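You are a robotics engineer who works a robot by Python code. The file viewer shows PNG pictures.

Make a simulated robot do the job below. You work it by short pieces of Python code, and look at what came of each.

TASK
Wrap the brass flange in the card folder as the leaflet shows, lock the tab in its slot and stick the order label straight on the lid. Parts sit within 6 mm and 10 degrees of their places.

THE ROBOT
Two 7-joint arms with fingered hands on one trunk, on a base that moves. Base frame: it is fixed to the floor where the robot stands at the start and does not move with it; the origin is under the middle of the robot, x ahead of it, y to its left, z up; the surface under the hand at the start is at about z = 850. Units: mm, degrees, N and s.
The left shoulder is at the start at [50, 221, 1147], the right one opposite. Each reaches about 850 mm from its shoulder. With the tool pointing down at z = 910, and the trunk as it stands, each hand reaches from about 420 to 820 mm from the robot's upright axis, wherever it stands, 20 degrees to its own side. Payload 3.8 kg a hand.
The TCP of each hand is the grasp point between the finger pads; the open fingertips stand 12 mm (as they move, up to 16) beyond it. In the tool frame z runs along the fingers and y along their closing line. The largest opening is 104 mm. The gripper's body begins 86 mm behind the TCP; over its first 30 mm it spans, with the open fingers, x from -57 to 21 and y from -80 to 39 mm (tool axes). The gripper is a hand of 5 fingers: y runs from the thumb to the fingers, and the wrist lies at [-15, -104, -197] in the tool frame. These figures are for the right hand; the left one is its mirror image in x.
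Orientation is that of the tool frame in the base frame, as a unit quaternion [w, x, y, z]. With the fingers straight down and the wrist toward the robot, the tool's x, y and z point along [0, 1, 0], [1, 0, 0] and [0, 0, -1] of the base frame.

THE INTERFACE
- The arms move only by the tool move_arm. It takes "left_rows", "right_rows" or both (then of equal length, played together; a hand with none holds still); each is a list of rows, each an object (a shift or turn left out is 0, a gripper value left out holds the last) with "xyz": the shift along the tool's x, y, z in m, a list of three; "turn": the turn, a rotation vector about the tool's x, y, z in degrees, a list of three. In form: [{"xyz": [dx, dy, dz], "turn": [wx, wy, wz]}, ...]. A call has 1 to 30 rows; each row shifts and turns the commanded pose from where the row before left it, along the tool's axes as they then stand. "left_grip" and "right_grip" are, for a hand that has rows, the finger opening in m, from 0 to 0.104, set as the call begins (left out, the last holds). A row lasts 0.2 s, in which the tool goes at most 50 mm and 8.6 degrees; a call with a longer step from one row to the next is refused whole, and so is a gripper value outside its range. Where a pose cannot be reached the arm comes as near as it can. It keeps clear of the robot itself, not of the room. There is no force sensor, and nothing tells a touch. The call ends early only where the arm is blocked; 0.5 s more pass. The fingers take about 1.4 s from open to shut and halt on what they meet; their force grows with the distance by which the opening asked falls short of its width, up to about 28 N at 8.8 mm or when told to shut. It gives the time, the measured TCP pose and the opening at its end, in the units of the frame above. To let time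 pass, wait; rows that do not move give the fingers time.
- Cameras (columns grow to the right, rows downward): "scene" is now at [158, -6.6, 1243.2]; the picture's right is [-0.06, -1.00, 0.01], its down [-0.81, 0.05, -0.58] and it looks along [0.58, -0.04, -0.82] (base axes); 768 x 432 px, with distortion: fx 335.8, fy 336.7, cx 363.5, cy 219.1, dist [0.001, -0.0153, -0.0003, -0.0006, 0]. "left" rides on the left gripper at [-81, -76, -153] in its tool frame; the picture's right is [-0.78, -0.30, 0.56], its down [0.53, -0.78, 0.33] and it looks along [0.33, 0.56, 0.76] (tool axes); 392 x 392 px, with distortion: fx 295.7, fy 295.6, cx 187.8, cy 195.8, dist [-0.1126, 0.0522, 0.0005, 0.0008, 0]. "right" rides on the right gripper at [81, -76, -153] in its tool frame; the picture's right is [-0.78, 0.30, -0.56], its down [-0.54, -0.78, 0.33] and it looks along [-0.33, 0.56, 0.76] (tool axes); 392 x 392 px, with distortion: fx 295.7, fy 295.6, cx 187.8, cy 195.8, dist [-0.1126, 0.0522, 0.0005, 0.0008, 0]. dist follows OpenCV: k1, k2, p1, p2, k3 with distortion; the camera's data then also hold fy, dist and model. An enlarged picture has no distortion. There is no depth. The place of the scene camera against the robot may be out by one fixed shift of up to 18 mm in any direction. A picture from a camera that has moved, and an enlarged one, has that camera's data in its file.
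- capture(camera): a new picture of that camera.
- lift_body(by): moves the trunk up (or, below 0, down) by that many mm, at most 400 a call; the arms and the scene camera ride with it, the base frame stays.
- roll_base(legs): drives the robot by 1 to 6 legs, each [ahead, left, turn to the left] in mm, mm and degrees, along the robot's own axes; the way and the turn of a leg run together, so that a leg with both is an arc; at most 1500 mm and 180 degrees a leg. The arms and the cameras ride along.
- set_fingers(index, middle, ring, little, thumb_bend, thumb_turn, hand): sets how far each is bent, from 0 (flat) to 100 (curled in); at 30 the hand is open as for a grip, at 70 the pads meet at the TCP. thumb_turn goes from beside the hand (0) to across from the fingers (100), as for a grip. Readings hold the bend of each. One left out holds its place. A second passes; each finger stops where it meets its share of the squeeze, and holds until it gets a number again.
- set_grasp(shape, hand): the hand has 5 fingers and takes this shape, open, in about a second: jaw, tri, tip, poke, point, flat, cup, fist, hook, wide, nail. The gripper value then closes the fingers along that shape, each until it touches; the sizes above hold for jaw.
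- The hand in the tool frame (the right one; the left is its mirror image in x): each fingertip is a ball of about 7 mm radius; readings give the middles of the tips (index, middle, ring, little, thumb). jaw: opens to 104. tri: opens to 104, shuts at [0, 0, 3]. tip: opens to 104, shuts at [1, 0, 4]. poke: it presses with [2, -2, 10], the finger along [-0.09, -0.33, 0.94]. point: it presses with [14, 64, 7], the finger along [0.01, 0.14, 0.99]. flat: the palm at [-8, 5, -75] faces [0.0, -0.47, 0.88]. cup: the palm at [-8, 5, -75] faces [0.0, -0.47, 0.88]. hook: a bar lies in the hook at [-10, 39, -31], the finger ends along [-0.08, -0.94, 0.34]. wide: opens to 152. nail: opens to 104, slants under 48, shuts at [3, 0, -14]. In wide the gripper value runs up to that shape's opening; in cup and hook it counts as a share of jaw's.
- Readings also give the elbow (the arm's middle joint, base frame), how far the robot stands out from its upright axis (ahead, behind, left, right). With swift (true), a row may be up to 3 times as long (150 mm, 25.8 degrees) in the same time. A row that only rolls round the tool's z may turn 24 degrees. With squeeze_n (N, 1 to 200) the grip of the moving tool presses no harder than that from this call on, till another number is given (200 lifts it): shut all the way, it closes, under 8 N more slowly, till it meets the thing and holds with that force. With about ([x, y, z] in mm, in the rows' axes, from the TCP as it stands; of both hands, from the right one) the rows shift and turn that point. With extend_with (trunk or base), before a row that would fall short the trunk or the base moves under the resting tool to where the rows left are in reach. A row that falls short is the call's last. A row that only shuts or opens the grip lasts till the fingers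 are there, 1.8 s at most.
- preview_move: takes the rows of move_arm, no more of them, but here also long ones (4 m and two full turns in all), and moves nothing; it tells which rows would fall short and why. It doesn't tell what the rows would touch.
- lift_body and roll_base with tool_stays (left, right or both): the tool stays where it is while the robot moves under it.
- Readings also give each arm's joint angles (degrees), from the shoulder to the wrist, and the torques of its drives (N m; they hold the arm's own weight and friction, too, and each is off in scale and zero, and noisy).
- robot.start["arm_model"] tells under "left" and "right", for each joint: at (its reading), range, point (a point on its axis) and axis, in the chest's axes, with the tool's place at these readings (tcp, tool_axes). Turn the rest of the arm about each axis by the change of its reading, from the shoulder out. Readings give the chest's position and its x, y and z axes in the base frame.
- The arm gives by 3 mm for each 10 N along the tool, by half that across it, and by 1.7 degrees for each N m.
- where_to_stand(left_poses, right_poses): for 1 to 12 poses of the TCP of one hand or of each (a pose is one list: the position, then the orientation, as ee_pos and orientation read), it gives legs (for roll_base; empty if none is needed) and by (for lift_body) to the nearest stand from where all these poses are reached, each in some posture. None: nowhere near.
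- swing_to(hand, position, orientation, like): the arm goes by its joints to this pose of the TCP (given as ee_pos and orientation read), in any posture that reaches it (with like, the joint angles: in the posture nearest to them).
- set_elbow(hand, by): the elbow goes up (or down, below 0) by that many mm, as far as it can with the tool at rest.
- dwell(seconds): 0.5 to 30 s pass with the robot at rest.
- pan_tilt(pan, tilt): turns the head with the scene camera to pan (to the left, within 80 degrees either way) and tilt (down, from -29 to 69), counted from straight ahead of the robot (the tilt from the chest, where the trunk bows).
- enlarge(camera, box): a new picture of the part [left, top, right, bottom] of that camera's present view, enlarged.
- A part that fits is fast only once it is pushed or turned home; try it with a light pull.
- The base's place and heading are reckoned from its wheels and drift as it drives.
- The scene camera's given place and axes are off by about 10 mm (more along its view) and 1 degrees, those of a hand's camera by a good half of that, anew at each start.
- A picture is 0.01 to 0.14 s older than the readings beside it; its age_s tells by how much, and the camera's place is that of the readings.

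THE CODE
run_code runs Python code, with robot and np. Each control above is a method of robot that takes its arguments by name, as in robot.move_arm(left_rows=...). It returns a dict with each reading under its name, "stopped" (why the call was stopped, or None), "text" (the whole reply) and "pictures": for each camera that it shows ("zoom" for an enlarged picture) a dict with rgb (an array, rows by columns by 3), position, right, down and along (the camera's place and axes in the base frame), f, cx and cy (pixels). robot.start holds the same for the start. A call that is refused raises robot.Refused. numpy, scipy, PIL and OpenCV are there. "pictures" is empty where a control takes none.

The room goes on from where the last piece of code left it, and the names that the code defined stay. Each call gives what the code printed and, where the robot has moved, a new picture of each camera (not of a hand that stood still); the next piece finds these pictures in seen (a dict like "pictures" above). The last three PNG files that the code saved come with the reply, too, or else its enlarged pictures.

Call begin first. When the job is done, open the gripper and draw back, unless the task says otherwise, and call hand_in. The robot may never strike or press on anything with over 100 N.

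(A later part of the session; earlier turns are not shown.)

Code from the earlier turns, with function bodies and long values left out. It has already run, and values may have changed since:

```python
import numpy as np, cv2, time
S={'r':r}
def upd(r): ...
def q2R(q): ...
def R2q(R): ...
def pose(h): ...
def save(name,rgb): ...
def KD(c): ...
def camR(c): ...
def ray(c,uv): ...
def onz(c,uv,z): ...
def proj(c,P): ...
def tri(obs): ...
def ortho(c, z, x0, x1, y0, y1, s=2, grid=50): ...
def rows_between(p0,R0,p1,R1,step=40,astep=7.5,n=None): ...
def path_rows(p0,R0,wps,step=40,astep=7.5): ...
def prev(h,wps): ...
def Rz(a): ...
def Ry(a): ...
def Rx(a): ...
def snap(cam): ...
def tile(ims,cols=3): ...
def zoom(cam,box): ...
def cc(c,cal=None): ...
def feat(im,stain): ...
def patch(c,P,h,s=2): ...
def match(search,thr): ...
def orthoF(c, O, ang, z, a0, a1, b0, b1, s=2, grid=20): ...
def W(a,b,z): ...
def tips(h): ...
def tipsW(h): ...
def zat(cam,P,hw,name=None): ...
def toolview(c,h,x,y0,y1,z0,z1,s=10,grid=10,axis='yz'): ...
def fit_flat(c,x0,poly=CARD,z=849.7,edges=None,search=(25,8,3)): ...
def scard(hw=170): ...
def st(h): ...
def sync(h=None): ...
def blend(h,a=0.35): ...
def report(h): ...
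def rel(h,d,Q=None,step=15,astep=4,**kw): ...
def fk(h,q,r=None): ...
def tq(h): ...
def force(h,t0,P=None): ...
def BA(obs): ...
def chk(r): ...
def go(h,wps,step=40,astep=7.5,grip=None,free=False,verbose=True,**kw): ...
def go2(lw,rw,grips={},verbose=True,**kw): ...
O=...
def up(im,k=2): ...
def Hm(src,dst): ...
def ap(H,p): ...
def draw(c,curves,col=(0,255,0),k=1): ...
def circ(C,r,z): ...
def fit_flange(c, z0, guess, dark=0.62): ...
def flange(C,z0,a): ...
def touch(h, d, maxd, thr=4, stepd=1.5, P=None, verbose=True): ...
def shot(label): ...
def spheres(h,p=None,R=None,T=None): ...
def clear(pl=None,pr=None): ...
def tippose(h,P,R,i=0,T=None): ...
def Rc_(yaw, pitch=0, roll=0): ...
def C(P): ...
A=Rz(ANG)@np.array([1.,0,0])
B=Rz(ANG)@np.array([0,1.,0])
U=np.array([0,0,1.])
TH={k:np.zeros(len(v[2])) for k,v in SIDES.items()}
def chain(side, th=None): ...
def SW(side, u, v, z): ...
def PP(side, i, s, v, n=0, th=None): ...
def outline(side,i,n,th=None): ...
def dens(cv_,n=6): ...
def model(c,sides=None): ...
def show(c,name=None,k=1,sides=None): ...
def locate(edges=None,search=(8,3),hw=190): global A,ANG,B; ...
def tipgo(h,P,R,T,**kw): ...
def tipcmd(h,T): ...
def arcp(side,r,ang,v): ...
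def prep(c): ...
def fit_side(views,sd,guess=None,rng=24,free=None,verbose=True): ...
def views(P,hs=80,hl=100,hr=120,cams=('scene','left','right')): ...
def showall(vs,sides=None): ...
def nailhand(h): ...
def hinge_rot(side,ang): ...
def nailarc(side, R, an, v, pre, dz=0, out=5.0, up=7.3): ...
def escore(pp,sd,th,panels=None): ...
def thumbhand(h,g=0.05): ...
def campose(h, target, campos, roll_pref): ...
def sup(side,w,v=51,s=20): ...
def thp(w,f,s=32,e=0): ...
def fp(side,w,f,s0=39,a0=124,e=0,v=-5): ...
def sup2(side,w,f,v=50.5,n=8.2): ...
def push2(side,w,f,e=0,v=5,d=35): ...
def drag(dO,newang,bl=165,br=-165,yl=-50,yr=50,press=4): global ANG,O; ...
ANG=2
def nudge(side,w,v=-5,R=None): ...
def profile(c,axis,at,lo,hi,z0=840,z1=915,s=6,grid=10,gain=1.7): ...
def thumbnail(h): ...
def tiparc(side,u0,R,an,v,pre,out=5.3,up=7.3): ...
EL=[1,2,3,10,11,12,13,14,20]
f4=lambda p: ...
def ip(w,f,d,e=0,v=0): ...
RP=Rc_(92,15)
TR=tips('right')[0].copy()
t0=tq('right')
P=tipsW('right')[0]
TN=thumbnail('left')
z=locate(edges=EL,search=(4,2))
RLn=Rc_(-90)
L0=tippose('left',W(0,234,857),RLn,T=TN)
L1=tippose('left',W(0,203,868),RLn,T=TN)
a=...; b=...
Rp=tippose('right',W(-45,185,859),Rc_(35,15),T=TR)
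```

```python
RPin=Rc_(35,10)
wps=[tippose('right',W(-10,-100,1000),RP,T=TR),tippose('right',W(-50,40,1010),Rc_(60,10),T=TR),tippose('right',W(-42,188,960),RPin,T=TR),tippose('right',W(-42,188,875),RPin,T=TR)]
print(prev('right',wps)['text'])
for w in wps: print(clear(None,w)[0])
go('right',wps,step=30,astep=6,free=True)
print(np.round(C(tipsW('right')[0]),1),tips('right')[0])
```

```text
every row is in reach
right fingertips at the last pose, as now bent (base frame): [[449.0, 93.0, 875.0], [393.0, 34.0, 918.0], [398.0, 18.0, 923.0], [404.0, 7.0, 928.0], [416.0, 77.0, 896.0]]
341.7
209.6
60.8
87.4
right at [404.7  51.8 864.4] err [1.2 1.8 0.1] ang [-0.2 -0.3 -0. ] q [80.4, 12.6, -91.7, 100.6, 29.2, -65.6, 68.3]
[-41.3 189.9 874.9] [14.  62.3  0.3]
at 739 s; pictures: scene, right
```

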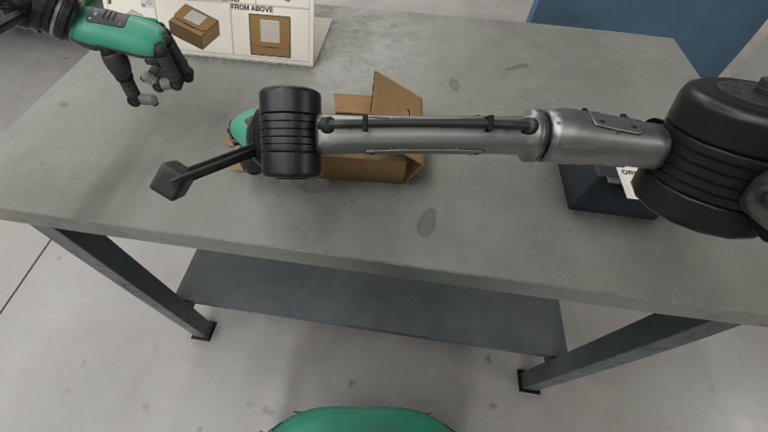

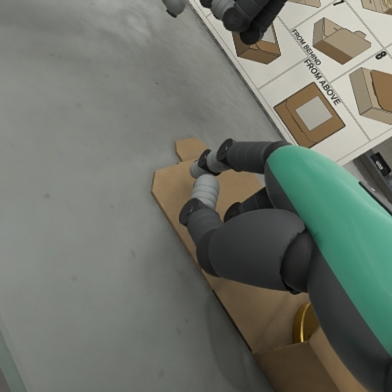

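```python
t0r=tq('right')
tipgo('right',W(-42,188,860),RPin,TR,step=8,verbose=False); tipgo('right',W(-42,188,850),RPin,TR,step=3)
print('pin',np.round(C(tipsW('right')[0]),1),np.round(force('right',t0r,tipsW('right')[0]),1))
wps=[tippose('left',W(0,262,900),RLn,T=TN),tippose('left',W(0,243,866),RLn,T=TN)]
for w in wps: print(clear(w,None)[0])
go('left',wps,step=20,astep=5,free=True); t0=tq('left'); print(np.round(C(tipsW('left')[4]),1),tips('left')[4])
tipgo('left',W(0,243,856.5),RLn,TN,step=3); print(np.round(C(tipsW('left')[4]),1),np.round(force('left',t0,tipsW('left')[4]),1))
vs=views(W(0,225,855),hl=70,hr=70,cams=('left','right')); showall(vs,['lid'])
```

```text
right at [403.5  49.  843.9] err [-0.  -1.   4.6] ang [ 0.9 -0.8  0.3] q [78.6, 13.4, -93.6, 100.2, 25.5, -62.8, 70.3]
pin [-41.3 187.5 857.5] [-2.2 -2.   8.4]
46.4
24.1
left at [496.3 115.3 852.4] err [ 2.2 -0.3  1.3] ang [-0.  -0.1  0.1] q [62.4, 35.9, -42.6, 64.4, 90.3, -89.9, -77.6]
[  2.2 242.8 867.3] [ -0.9 -29.6 -14.9]
left at [495.4 114.6 842.7] err [ 1.3 -1.   1.1] ang [-0.  -0.1  0.2] q [61.7, 35.7, -42.6, 63.9, 90.0, -89.2, -78.3]
[  1.3 242.1 857.6] [-0.9  0.1  3.9]
at 745 s; pictures: scene, right, left, zh.png
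```

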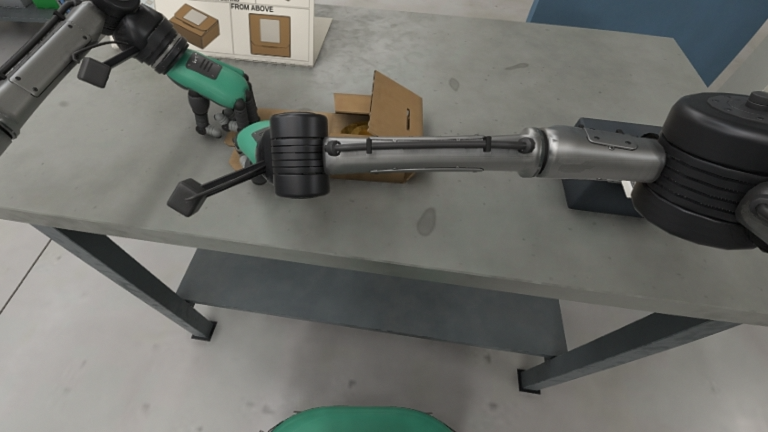

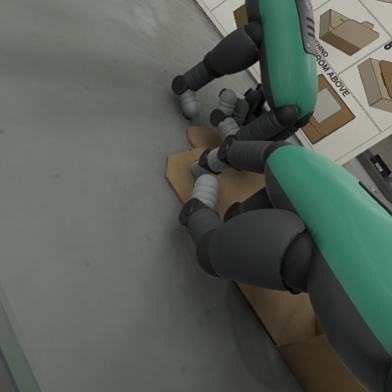

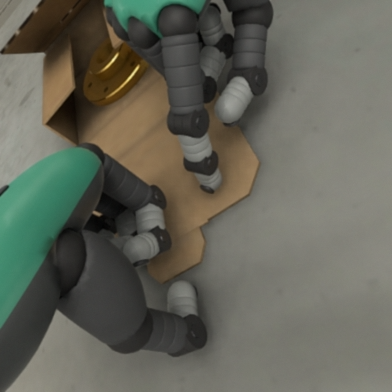

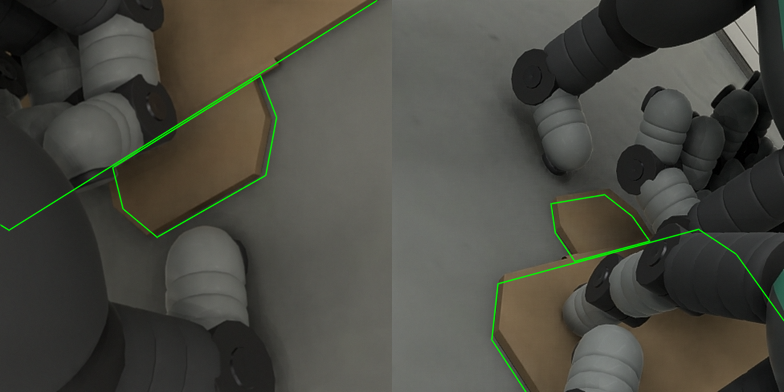

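```python
def tl(P,R=None,step=2.5,T=None,i=4):
    T=TN if T is None else T
    tipgo('left',P,RLn if R is None else R,T,step=step,verbose=False); Q=tipsW('left')[i]
    print(np.round(C(P),1),np.round(C(Q),1),np.round(force('left',t0,Q),1))
for b in(236,232,229): tl(W(0,b,856.4))
for an in(0,10,20,30,40): tl(tiparc('lid',207.5,20.5,an,0,4))
vs=views(W(0,220,860),hl=70,hr=70,cams=('left','right')); showall(vs,['lid'])
```

```text
[ -0.  236.  856.4] [ -0.6 235.4 858.7] [0.2 1.1 4.1]
[  0.  232.  856.4] [ -0.6 232.3 858.6] [-0.4  3.2  5.7]
[  0.  229.  856.4] [ -0.8 232.5 859. ] [1.1 6.4 7.7]
[ -0.  229.3 857.6] [ -0.1 232.8 858.5] [1.9 6.2 4.3]
[ -0.  229.  861.2] [ -0.6 232.8 859.7] [ 1.9  4.3 -2. ]
[ -0.  228.1 864.6] [  1.4 231.4 861.9] [ 1.3  5.4 -2. ]
[ -0.  226.6 867.8] [  0.8 230.5 864.8] [ 1.7  5.9 -2.3]
[  0.  224.5 870.8] [  0.9 231.8 868.5] [ 2.1  6.4 -1.7]
at 751 s; pictures: scene, left, zh.png
```

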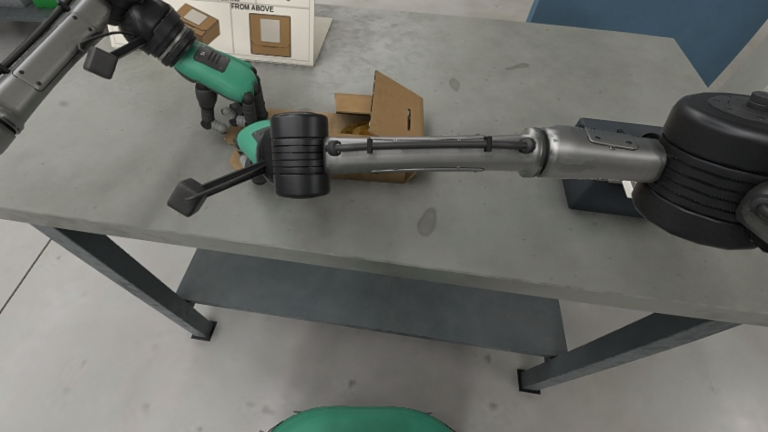

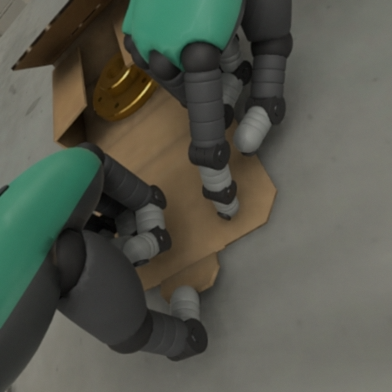

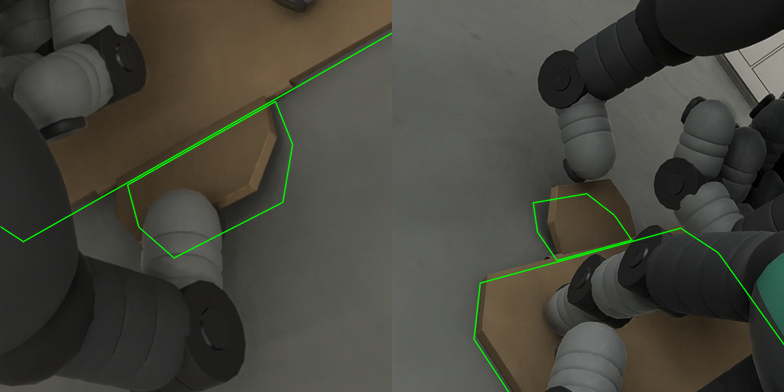

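```python
for P in[W(0,224.5,873),W(0,222.5,875),W(0,220,876.5),W(0,217,877.5)]: tl(P)
vs=views(W(0,215,862),hl=70,hr=70,cams=('left','right')); TH['lid']=np.array([0,0,60.]); showall(vs,['lid'])
```

```text
[  0.  224.5 873. ] [ -0.1 224.8 872.5] [0.1 0.1 0.9]
[  0.  222.5 875. ] [ -0.3 222.4 874.3] [-0.1 -0.4  0.1]
[  0.  220.  876.5] [  1.2 219.9 875.4] [ 0.1 -0.  -0. ]
[  0.  217.  877.5] [ -0.2 217.9 876.3] [-0.2 -0.2  1.1]
at 753 s; pictures: scene, left, zh.png
```

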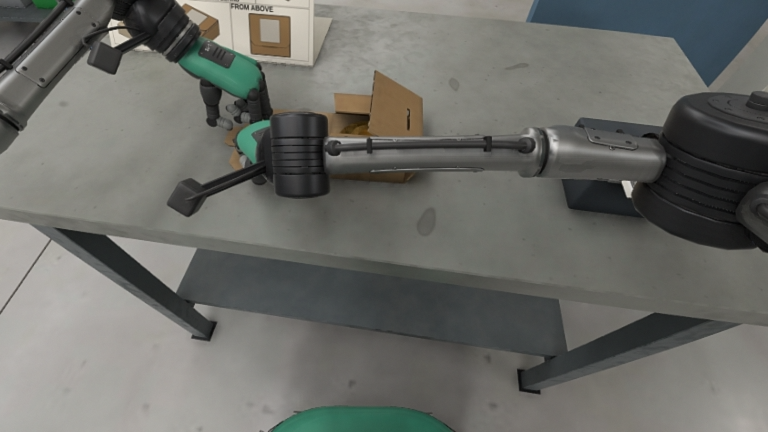

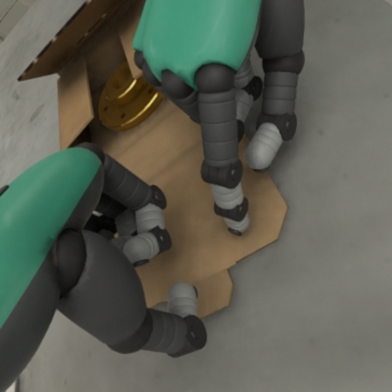

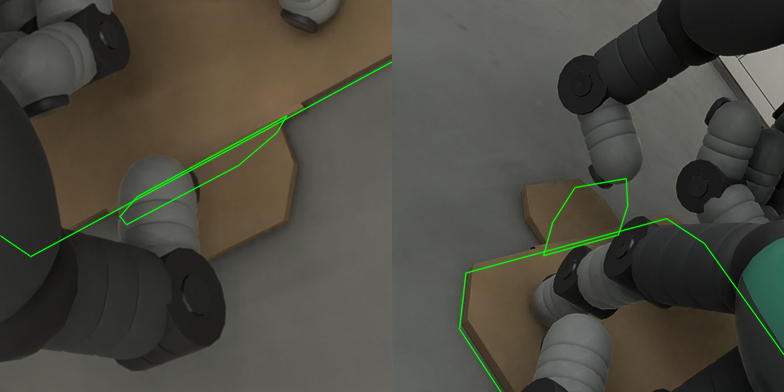

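```python
TH['lid']=np.array([0,0,10.])
tl(W(0,243,874),step=8); tl(W(0,243,862),step=6); tl(W(0,243,857.2))
for b in(238,235,232,230): tl(W(0,b,857.0))
vs=views(W(0,220,860),hl=70,hr=70,cams=('left','right')); showall(vs,['lid'])
```

```text
[ -0. 243. 874.] [  1.1 242.9 874.1] [ 0.5 -0.5 -0.4]
[ -0. 243. 862.] [ -1.2 241.6 861.6] [-0.3 -0.   1. ]
[ -0.  243.  857.2] [ -0.2 242.7 856.8] [0.9 0.5 2.6]
[ -0. 238. 857.] [  0.3 237.5 858.1] [0.5 0.9 4.5]
[ -0. 235. 857.] [  0.6 235.5 857.6] [-0.3 -0.1  2.6]
[  0. 232. 857.] [ -0.6 232.6 858.3] [1.2 3.3 6.5]
[  0. 230. 857.] [ -1.3 233.4 859.3] [1.8 5.  5.4]
at 759 s; pictures: scene, right, left, zh.png
```

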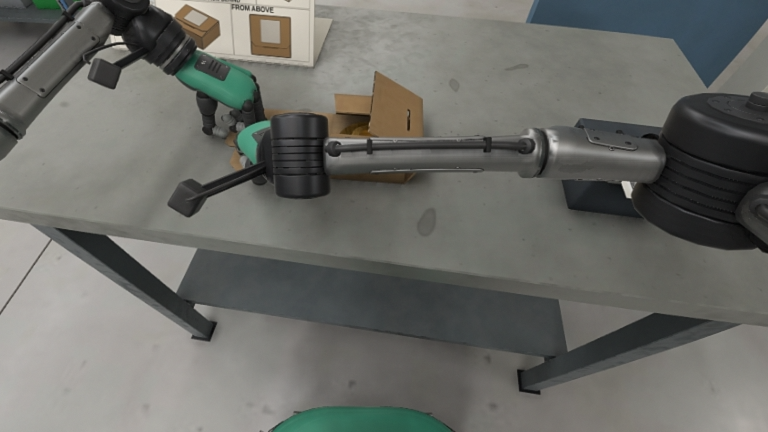

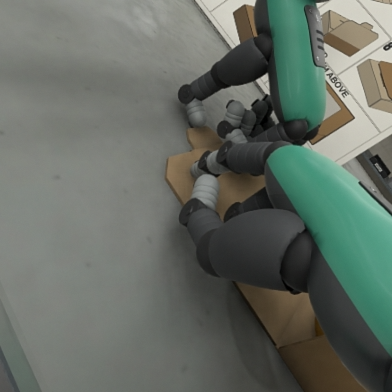

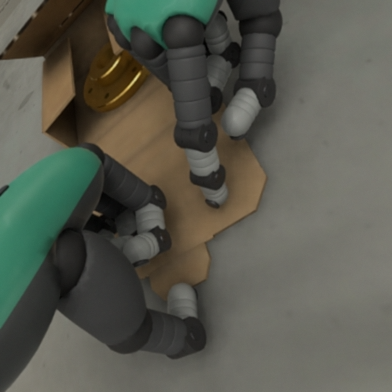

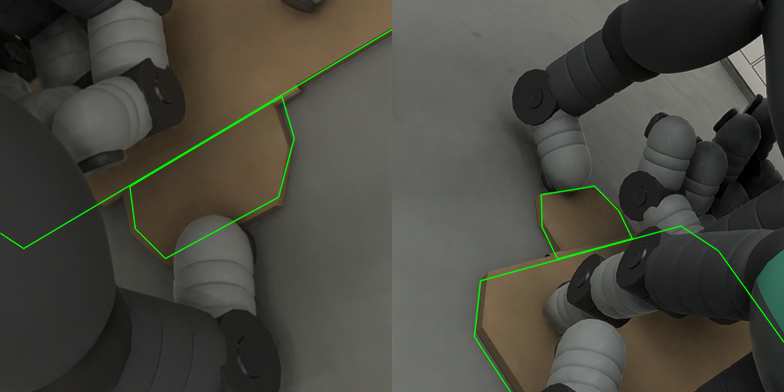

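```python
def tabpose(an,p,pre):
    t=np.radians(an); e=np.array([207.5+20.5*np.cos(t),850.5+20.5*np.sin(t)]); g=np.radians(54-p)
    c=e+9*np.array([np.cos(g),np.sin(g)])
    # preload along the tab, and a little lead for the crease's moment
    c=c-pre*np.array([np.cos(t),np.sin(t)*0.5])
    return W(0,c[0],c[1]),Rc_(-90,p)
for an,p in[(0,0),(10,0),(20,6),(28,14),(35,22),(42,30),(50,35)]:
    P,R=tabpose(an,p,4.5); print(clear(tippose('left',P,R,T=TN),None)[0],end=' '); tl(P,R)
vs=views(W(0,220,860),hl=70,hr=70,cams=('left','right')); TH['lid']=np.array([0,0,45.]); showall(vs,['lid'])
```

```text
23.2 [ -0.  228.8 857.8] [ -0.9 231.6 858.4] [2.5 5.8 3.5]
24.0 [  0.  228.5 861. ] [  0.3 233.5 858.9] [ 0.8  4.4 -0.1]
27.1 [ -0.  228.6 863.4] [ -0.9 233.1 862. ] [ 2.3  5.9 -1.4]
30.2 [  0.  228.5 864.9] [ -0.9 233.3 862.9] [ 3.3  7.8 -1.5]
33.3 [ -0.  228.2 865.7] [ -0.5 232.6 863.4] [ 3.6  7.8 -1.1]
36.9 [  0.  227.6 866.4] [ -0.8 233.  864.1] [ 2.9  8.6 -2. ]
39.8 [ -0.  226.3 867.4] [ -0.7 232.7 866.4] [ 4.   9.6 -0.1]
at 766 s; pictures: scene, left, zh.png
```

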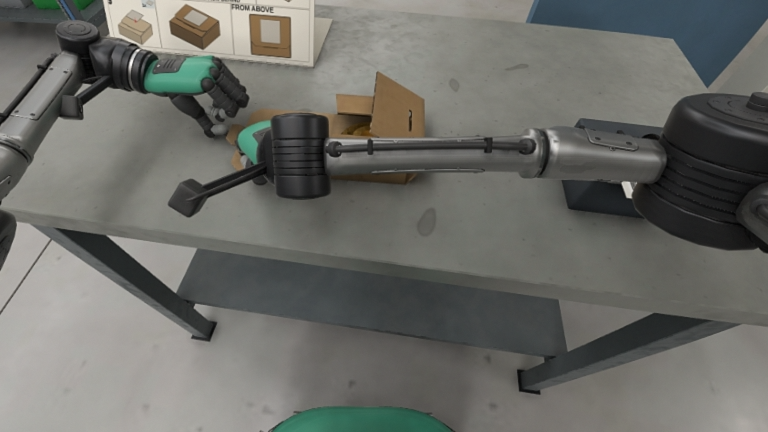

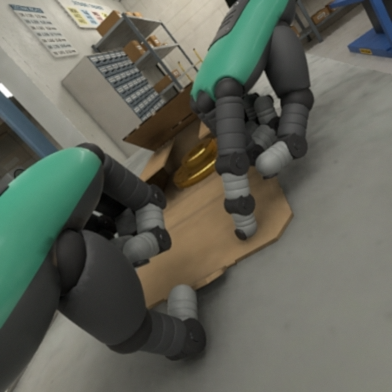

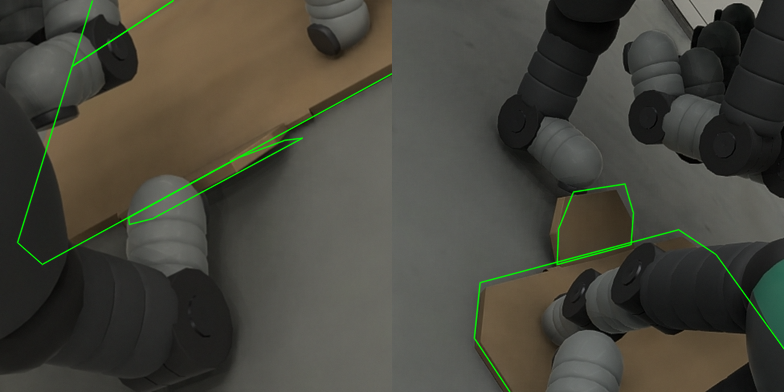

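```python
R35=Rc_(-90,35)
for b,z_ in[(227,870),(226.5,872),(225,873.5)]: tl(W(0,b,z_),R35)
vs=views(W(0,215,860),hl=70,hr=70,cams=('left','right')); TH['lid']=np.array([0,0,55.]); showall(vs,['lid'])
```

```text
[  0. 227. 870.] [  0.6 228.7 869. ] [2.9 6.6 0. ]
[  0.  226.5 872. ] [ -0.7 225.  872.8] [ 1.6  1.4 -1.4]
[  0.  225.  873.5] [ -1.4 224.1 873.2] [ 1.4  1.4 -0.5]
at 768 s; pictures: scene, left, zh.png
```

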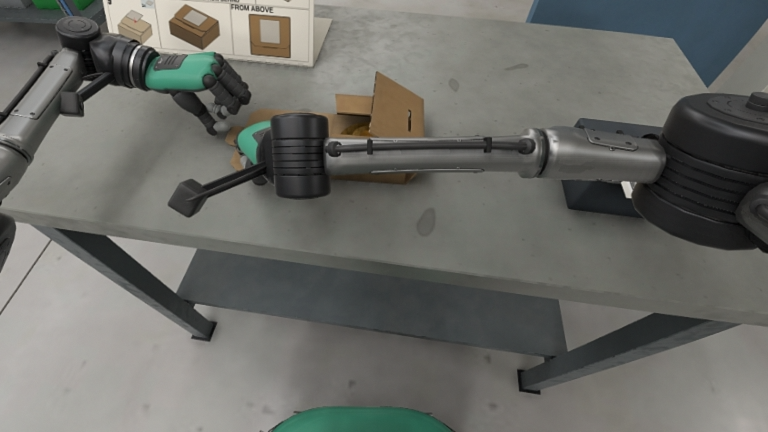

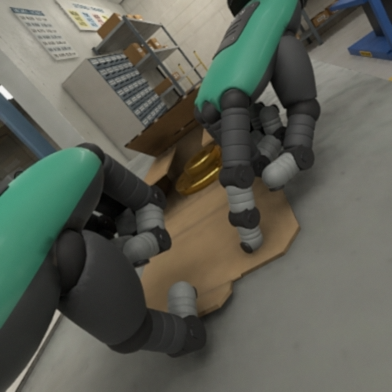

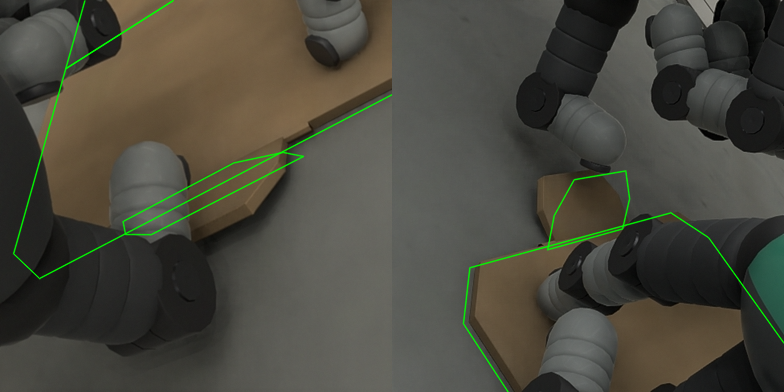

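```python
tl(W(0,245,875),R35,step=8); go('left',[tippose('left',W(0,250,872),Rc_(-90,5),T=TN)],astep=5)
vs=views(W(0,205,856),hl=80,hr=80,cams=('left','right'))
O0=O.copy(); ANG0=ANG
ims=[]
for an in(15,25):
    TH['lid']=np.array([0,0,an]); ims+=[show(v,sides=['lid']) for v in vs]
save('zh.png',tile(ims,2))
z=zat('scene',W(0,-20,880),110); save('pf.png',profile(z,'a',-71.5,-80,100,z0=840,z1=950,s=4))
```

```text
[ -0. 245. 875.] [  0.1 244.5 874.3] [ 1.8  1.5 -1.5]
left at [494.2 120.8 860.5] err [-0.3 -0.6  0.8] ang [0.1 0.2 0.1] q [62.0, 36.2, -40.7, 61.3, 94.4, -91.1, -80.8]
at 771 s; pictures: scene, left, zh.png, pf.png
```

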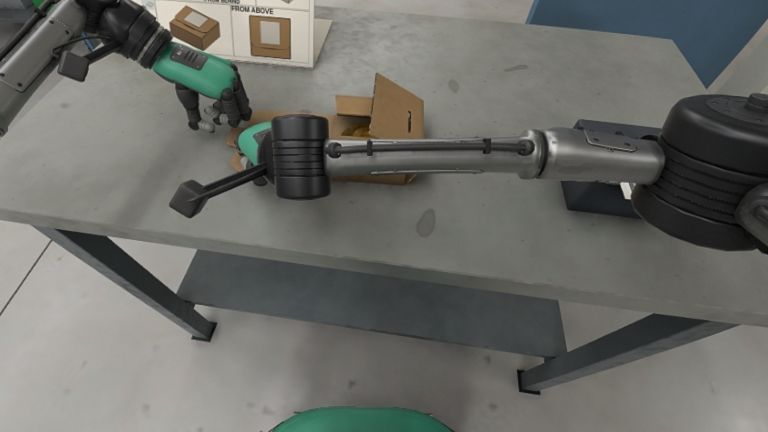

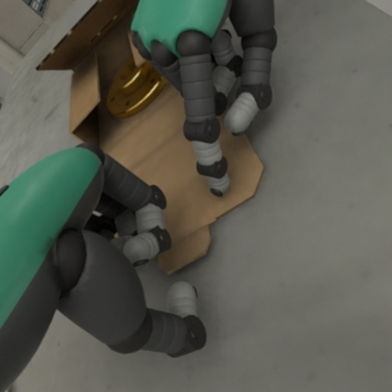

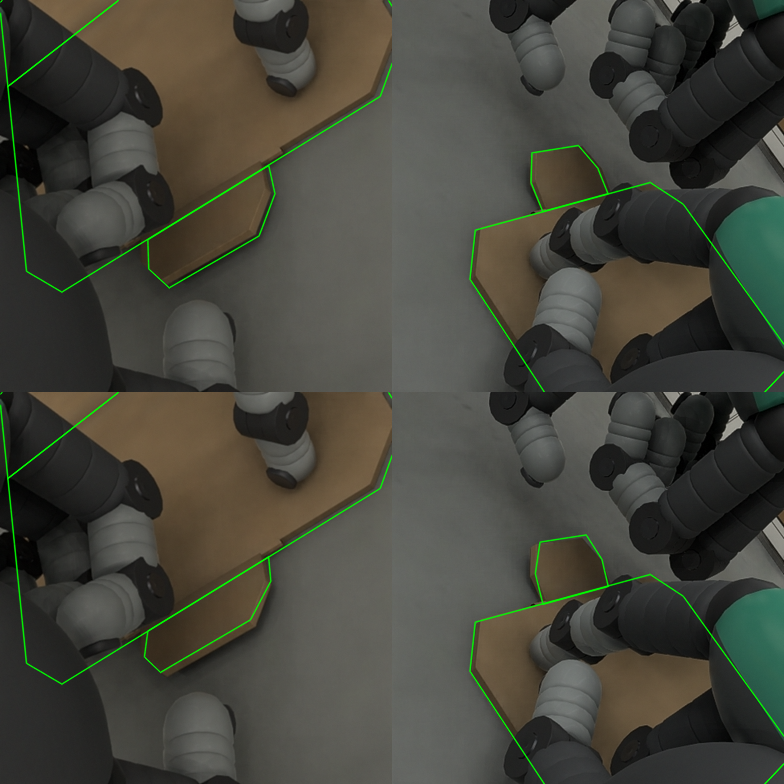

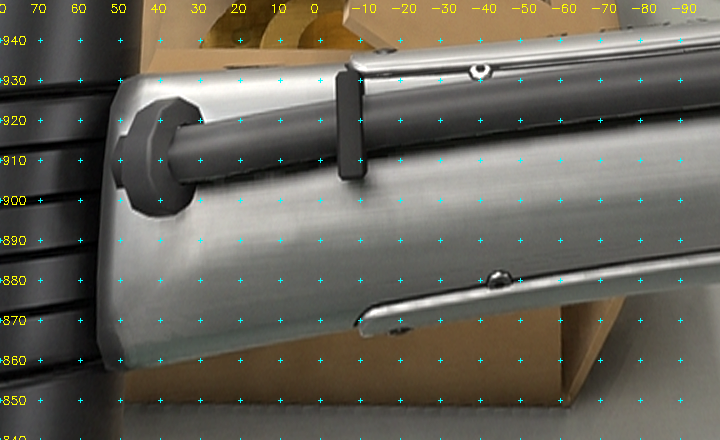

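```python
O[:2]+= (B*-1.7)[:2]
R5=Rc_(-90,8)
tl(W(0,242,863),R5,step=5); tl(W(0,240,857.5),R5); tl(W(0,236,857.5),R5)
for b,z_ in[(234,858),(232,860),(230,861.5),(228,862.5),(225.5,863)]: tl(W(0,b,z_),R5)
vs=views(W(0,215,860),hl=70,hr=70,cams=('left','right')); TH['lid']=np.array([0,0,50.]); showall(vs,['lid'])
```

```text
[ -0. 242. 863.] [  0.7 241.2 863.2] [ 0.2  0.4 -0.3]
[ -0.  240.  857.5] [ -0.  239.4 857.1] [1.4 1.2 4.6]
[ -0.  236.  857.5] [  0.3 235.7 857.4] [0.6 1.9 4.8]
[ -0. 234. 858.] [  0.1 233.8 858.6] [0.5 1.9 2.8]
[  0. 232. 860.] [ -0.8 232.5 858.2] [0.9 3.5 1. ]
[  0.  230.  861.5] [ -1.4 232.3 860.3] [ 1.3  3.2 -0.7]
[  0.  228.  862.5] [ -1.6 231.  861.1] [1.4 5.9 1.2]
[  0.  225.5 863. ] [  0.2 232.9 861.4] [1.6 7.5 1.3]
at 777 s; pictures: scene, right, left, zh.png
```

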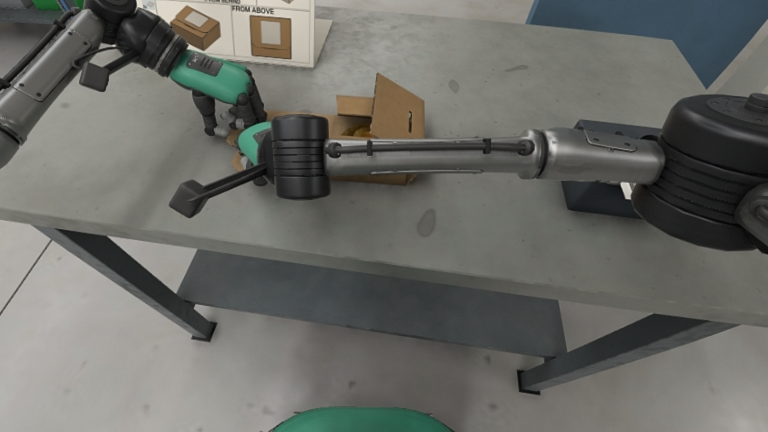

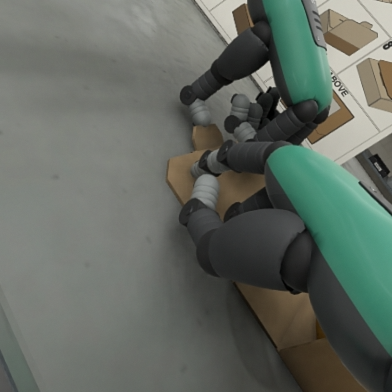

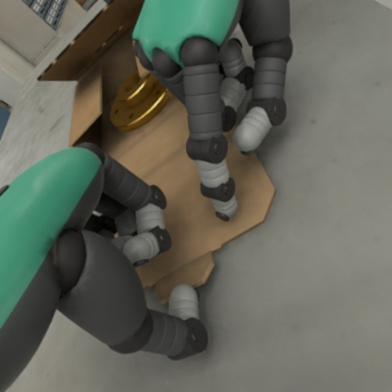

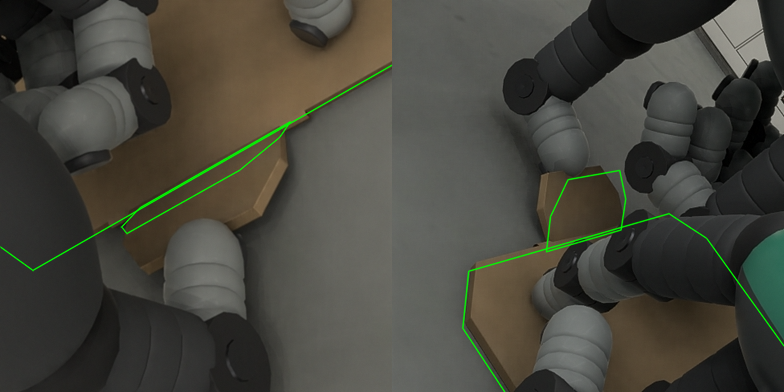

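```python
for b,z_ in[(226.5,865),(226,866.5),(224.5,868),(222.5,869),(220,869.5),(217.5,869.5)]: tl(W(0,b,z_),R5)
vs=views(W(0,212,862),hl=70,hr=70,cams=('left','right')); TH['lid']=np.array([0,0,75.]); showall(vs,['lid'])
```

```text
[  0.  226.5 865. ] [  0.2 231.4 864.3] [1.3 5.7 0.2]
[  0.  226.  866.5] [ -0.5 231.3 864.6] [1.7 6.1 0.4]
[  0.  224.5 868. ] [ -1.  230.3 866.2] [2.1 6.9 1.2]
[  0.  222.5 869. ] [ -0.2 228.5 868.6] [2.5 7.6 2.3]
[  0.  220.  869.5] [ -0.6 227.  869.8] [ 2.2 10.6  5.5]
[  0.  217.5 869.5] [  1.  225.1 871. ] [ 2.3 10.5  6. ]
at 781 s; pictures: scene, left, zh.png
```

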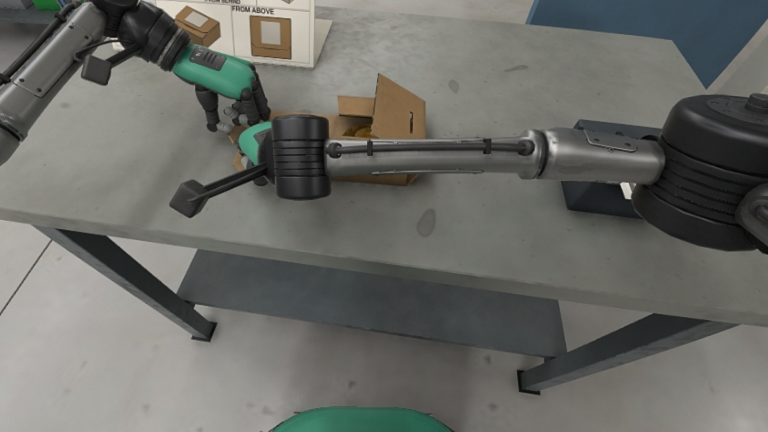

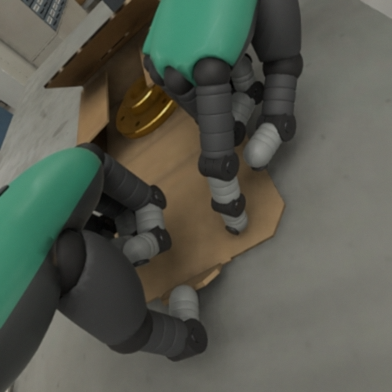

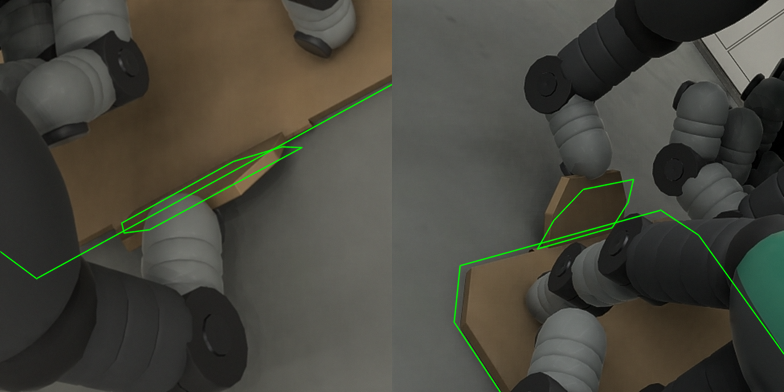

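```python
tl(W(0,218,872),R5); tl(W(0,217,873.5),R5)
upd(robot.dwell(seconds=12)); Q=tipsW('left')[4]; print(np.round(C(Q),1),np.round(force('left',t0,Q),1))
v1=views(W(0,212,862),hl=70,hr=70,cams=('left','right'))
tl(W(0,226,873),R5); tl(W(0,246,870),R5,step=5)
vs=views(W(0,205,856),hl=80,hr=80,cams=('left','right')); TH['lid']=np.array([0,0,35.])
save('zh.png',tile([show(v,sides=['lid']) for v in v1+vs],2))
z=zat('scene',W(0,-20,880),110); save('pf.png',profile(z,'a',-71.5,-80,100,z0=840,z1=950,s=4))
```

```text
[  0. 218. 872.] [  1.  224.6 871.5] [2.1 9.7 5.9]
[  0.  217.  873.5] [ -0.3 221.9 872.1] [2.1 8.4 4.3]
[  0.8 220.2 874.5] [1.1 5.7 7. ]
[  0. 226. 873.] [ -0.4 224.6 872.5] [ 0.2 -0.5 -0.5]
[ -0. 246. 870.] [ -1.1 245.5 869.5] [ 0.8 -0.  -0.1]
at 797 s; pictures: scene, right, left, zh.png, pf.png
```

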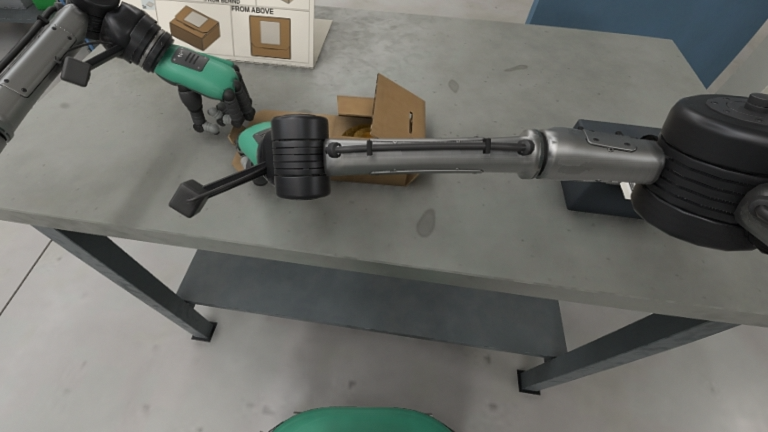

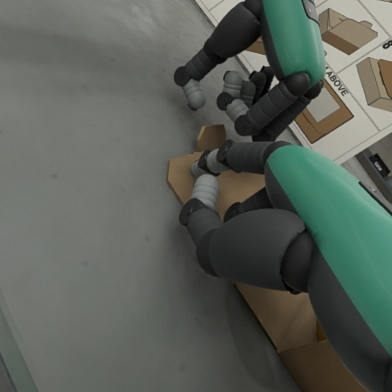

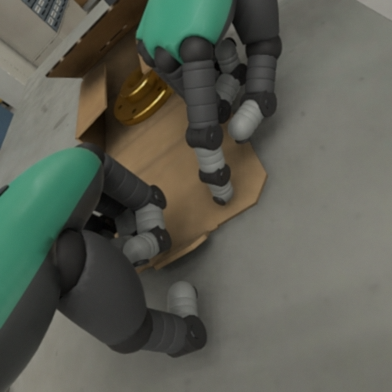

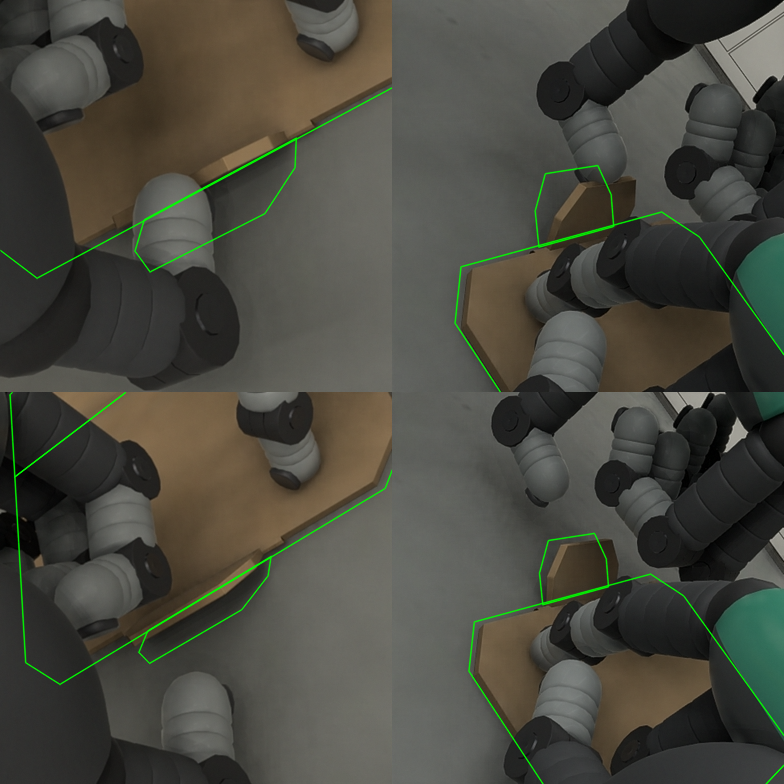

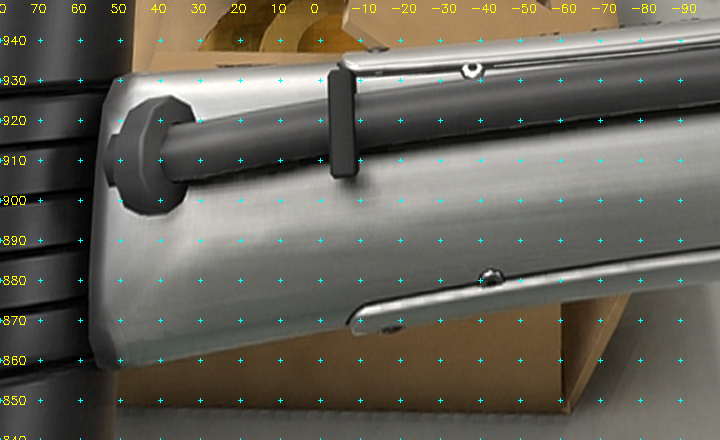

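```python
O[:2]+=(B*-1.9+A*-2.7)[:2]; ANG-=0.8; A=Rz(ANG)@np.array([1.,0,0]); B=Rz(ANG)@np.array([0,1.,0])
def tabface(an,s=15.5,e=0):
    t=np.radians(an); return W(0,207.5+s*np.cos(t)+(8.7-e)*np.sin(t),max(857.8,851+s*np.sin(t)-(8.7-e)*np.cos(t)))
R5=Rc_(-90,8)
tl(W(0,234,860),R5,step=5); tl(W(0,228,858.5),R5)
for an in(55,65,75,85,95,105): tl(tabface(an,e=1.5),R5)
vs=views(W(0,205,860),hl=70,hr=70,cams=('left','right')); TH['lid']=np.array([0,0,105.]); showall(vs,['lid'])
```

```text
[ -0. 234. 860.] [ -0.4 233.7 859.8] [ 0.5 -0.1 -0.4]
[  0.  228.  858.5] [ -0.4 226.6 858.5] [-0.1  0.2  0.2]
[  0.  222.3 859.6] [  0.2 222.6 859.9] [ 1.4  1.7 -0.5]
[  0.  220.6 862. ] [  0.3 219.5 861. ] [ 0.8  1.8 -1.5]
[  0.  218.5 864.1] [ -0.6 219.3 862.2] [ 1.1  2.2 -3. ]
[  0.  216.  865.8] [ -0.8 217.7 862.3] [ 1.2  2.3 -3.4]
[ -0.  213.3 867.1] [ -0.  216.9 865. ] [ 1.   3.2 -2.3]
[ -0.  210.4 867.8] [ -1.7 214.1 866.1] [ 1.7  5.6 -1. ]
at 805 s; pictures: scene, right, left, zh.png
```

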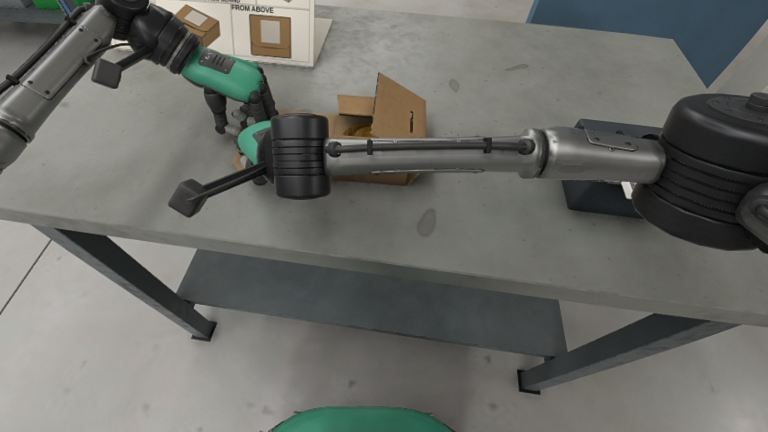

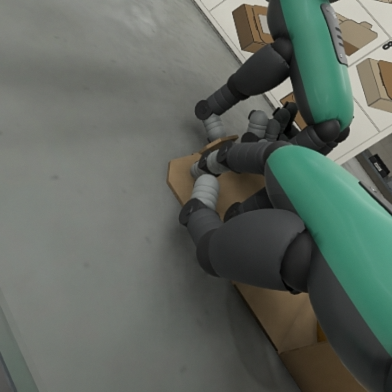

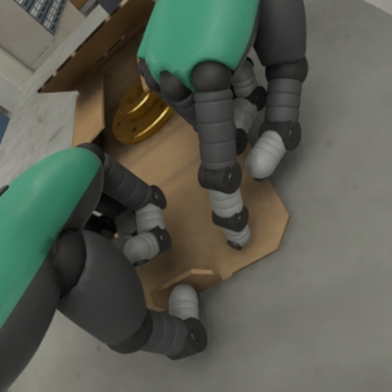

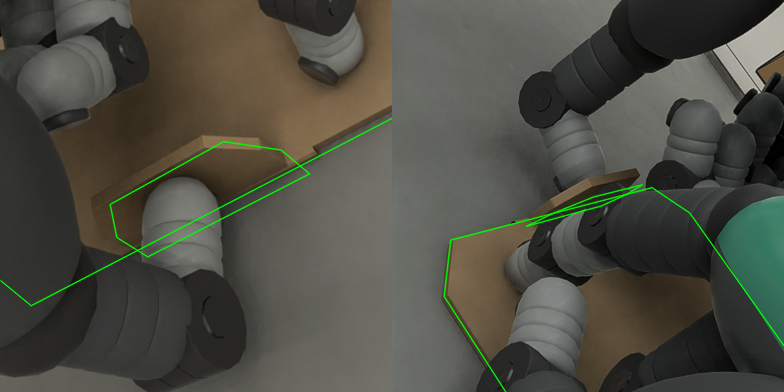

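```python
upd(robot.dwell(seconds=8))
tl(W(0,222,865),R5); tl(W(0,230,866),Rc_(-90,22),step=5)
vs=views(W(0,205,860),hl=70,hr=70,cams=('left','right')); TH['lid']=np.array([0,0,75.]); showall(vs,['lid'])
```

```text
[  0. 222. 865.] [ -0.7 221.9 864.9] [ 0.5 -0.2 -0.9]
[ -0. 230. 866.] [  0.  229.4 866.7] [ 1.4  0.7 -0.5]
at 816 s; pictures: scene, left, zh.png
```

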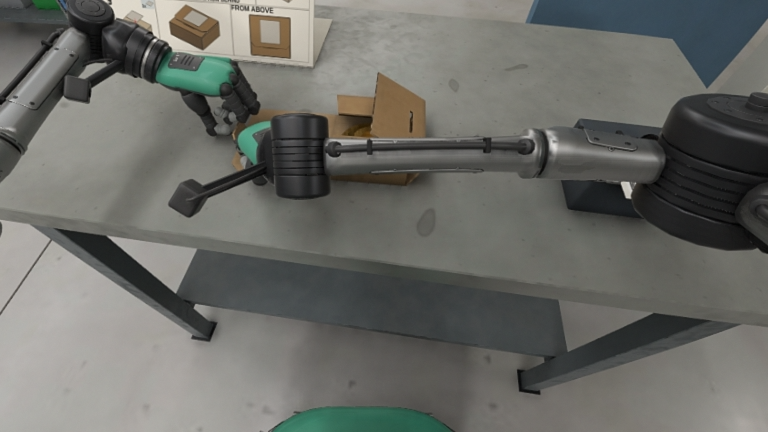

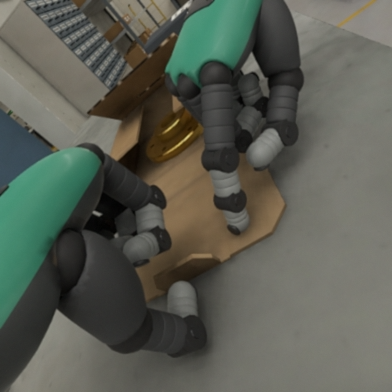

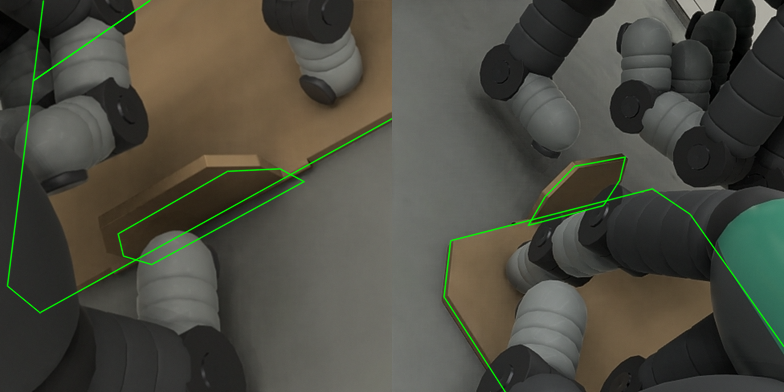

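```python
tl(W(0,222,867.5),Rc_(-90,22),step=4)
for an,p,s in[(80,22,19),(90,16,18.5),(100,10,18),(110,4,17.5),(117,0,17)]: tl(tabface(an,s,e=2.0),Rc_(-90,p))
vs=views(W(0,205,860),hl=70,hr=70,cams=('left','right')); TH['lid']=np.array([0,0,117.]); showall(vs,['lid'])
```

```text
[  0.  222.  867.5] [ -0.3 223.5 868.2] [ 1.2  1.  -0.1]
[ -0.  217.4 868.5] [ -0.7 217.7 869. ] [ 1.3  1.5 -0.8]
[ -0.  214.2 869.5] [ -0.4 214.5 870.5] [ 0.6  2.5 -0.5]
[  0.  211.  869.9] [ -0.2 211.6 870.7] [0.6 3.2 0.8]
[  0.  207.8 869.7] [ -0.3 210.1 870. ] [1.  2.2 0.1]
[  0.  205.8 869.2] [  1.5 208.3 871.4] [1.5 3.  1.4]
at 821 s; pictures: scene, right, left, zh.png
```

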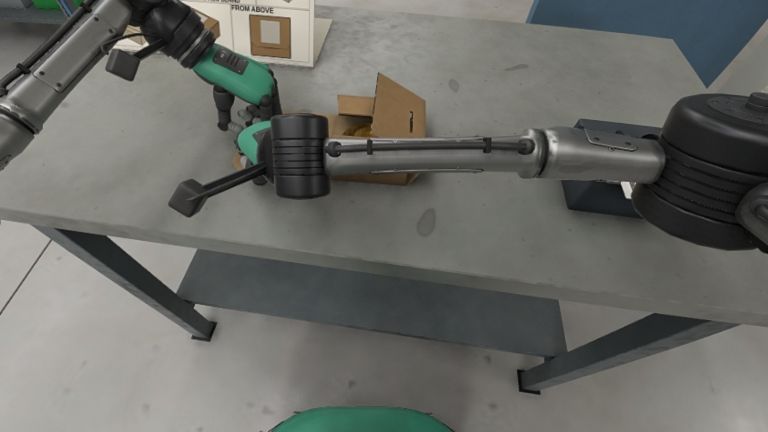

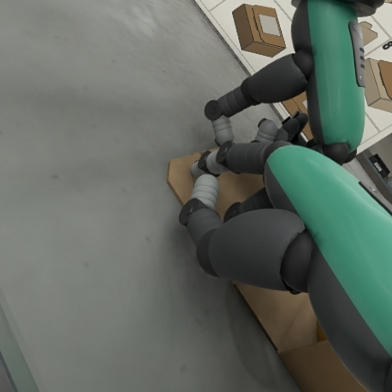

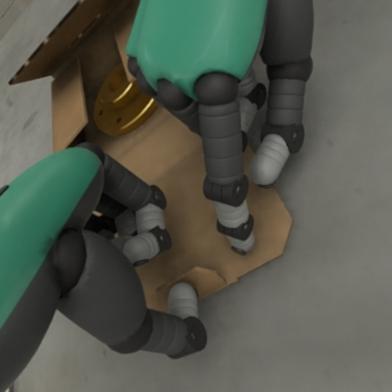

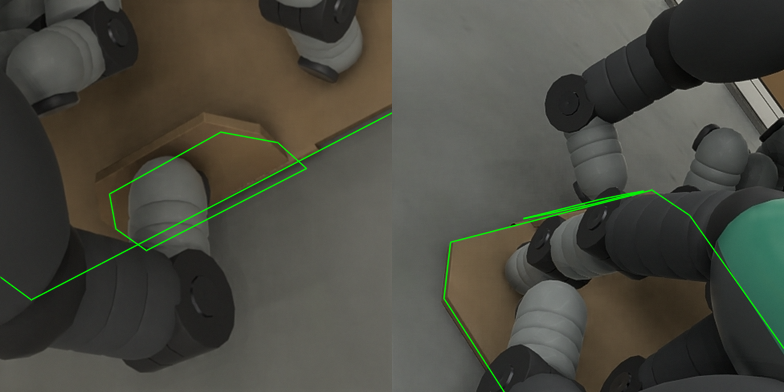

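```python
upd(robot.dwell(seconds=15))
tl(W(0,215,871),Rc_(-90,0)); tl(W(0,235,872),Rc_(-90,5),step=5); upd(robot.dwell(seconds=2))
vs=views(W(0,205,860),hl=70,hr=50,cams=('left','right'))
ims=[]
for an in(90,100):
    TH['lid']=np.array([0,0,an]); ims+=[show(v,sides=['lid']) for v in vs]
save('zh.png',tile(ims,2))
```

```text
[  0. 215. 871.] [  0.5 213.3 870.2] [-0.4 -0.  -0.2]
[ -0. 235. 872.] [  2.1 235.8 871.7] [0.2 0.4 0.4]
at 840 s; pictures: scene, right, left, zh.png
```

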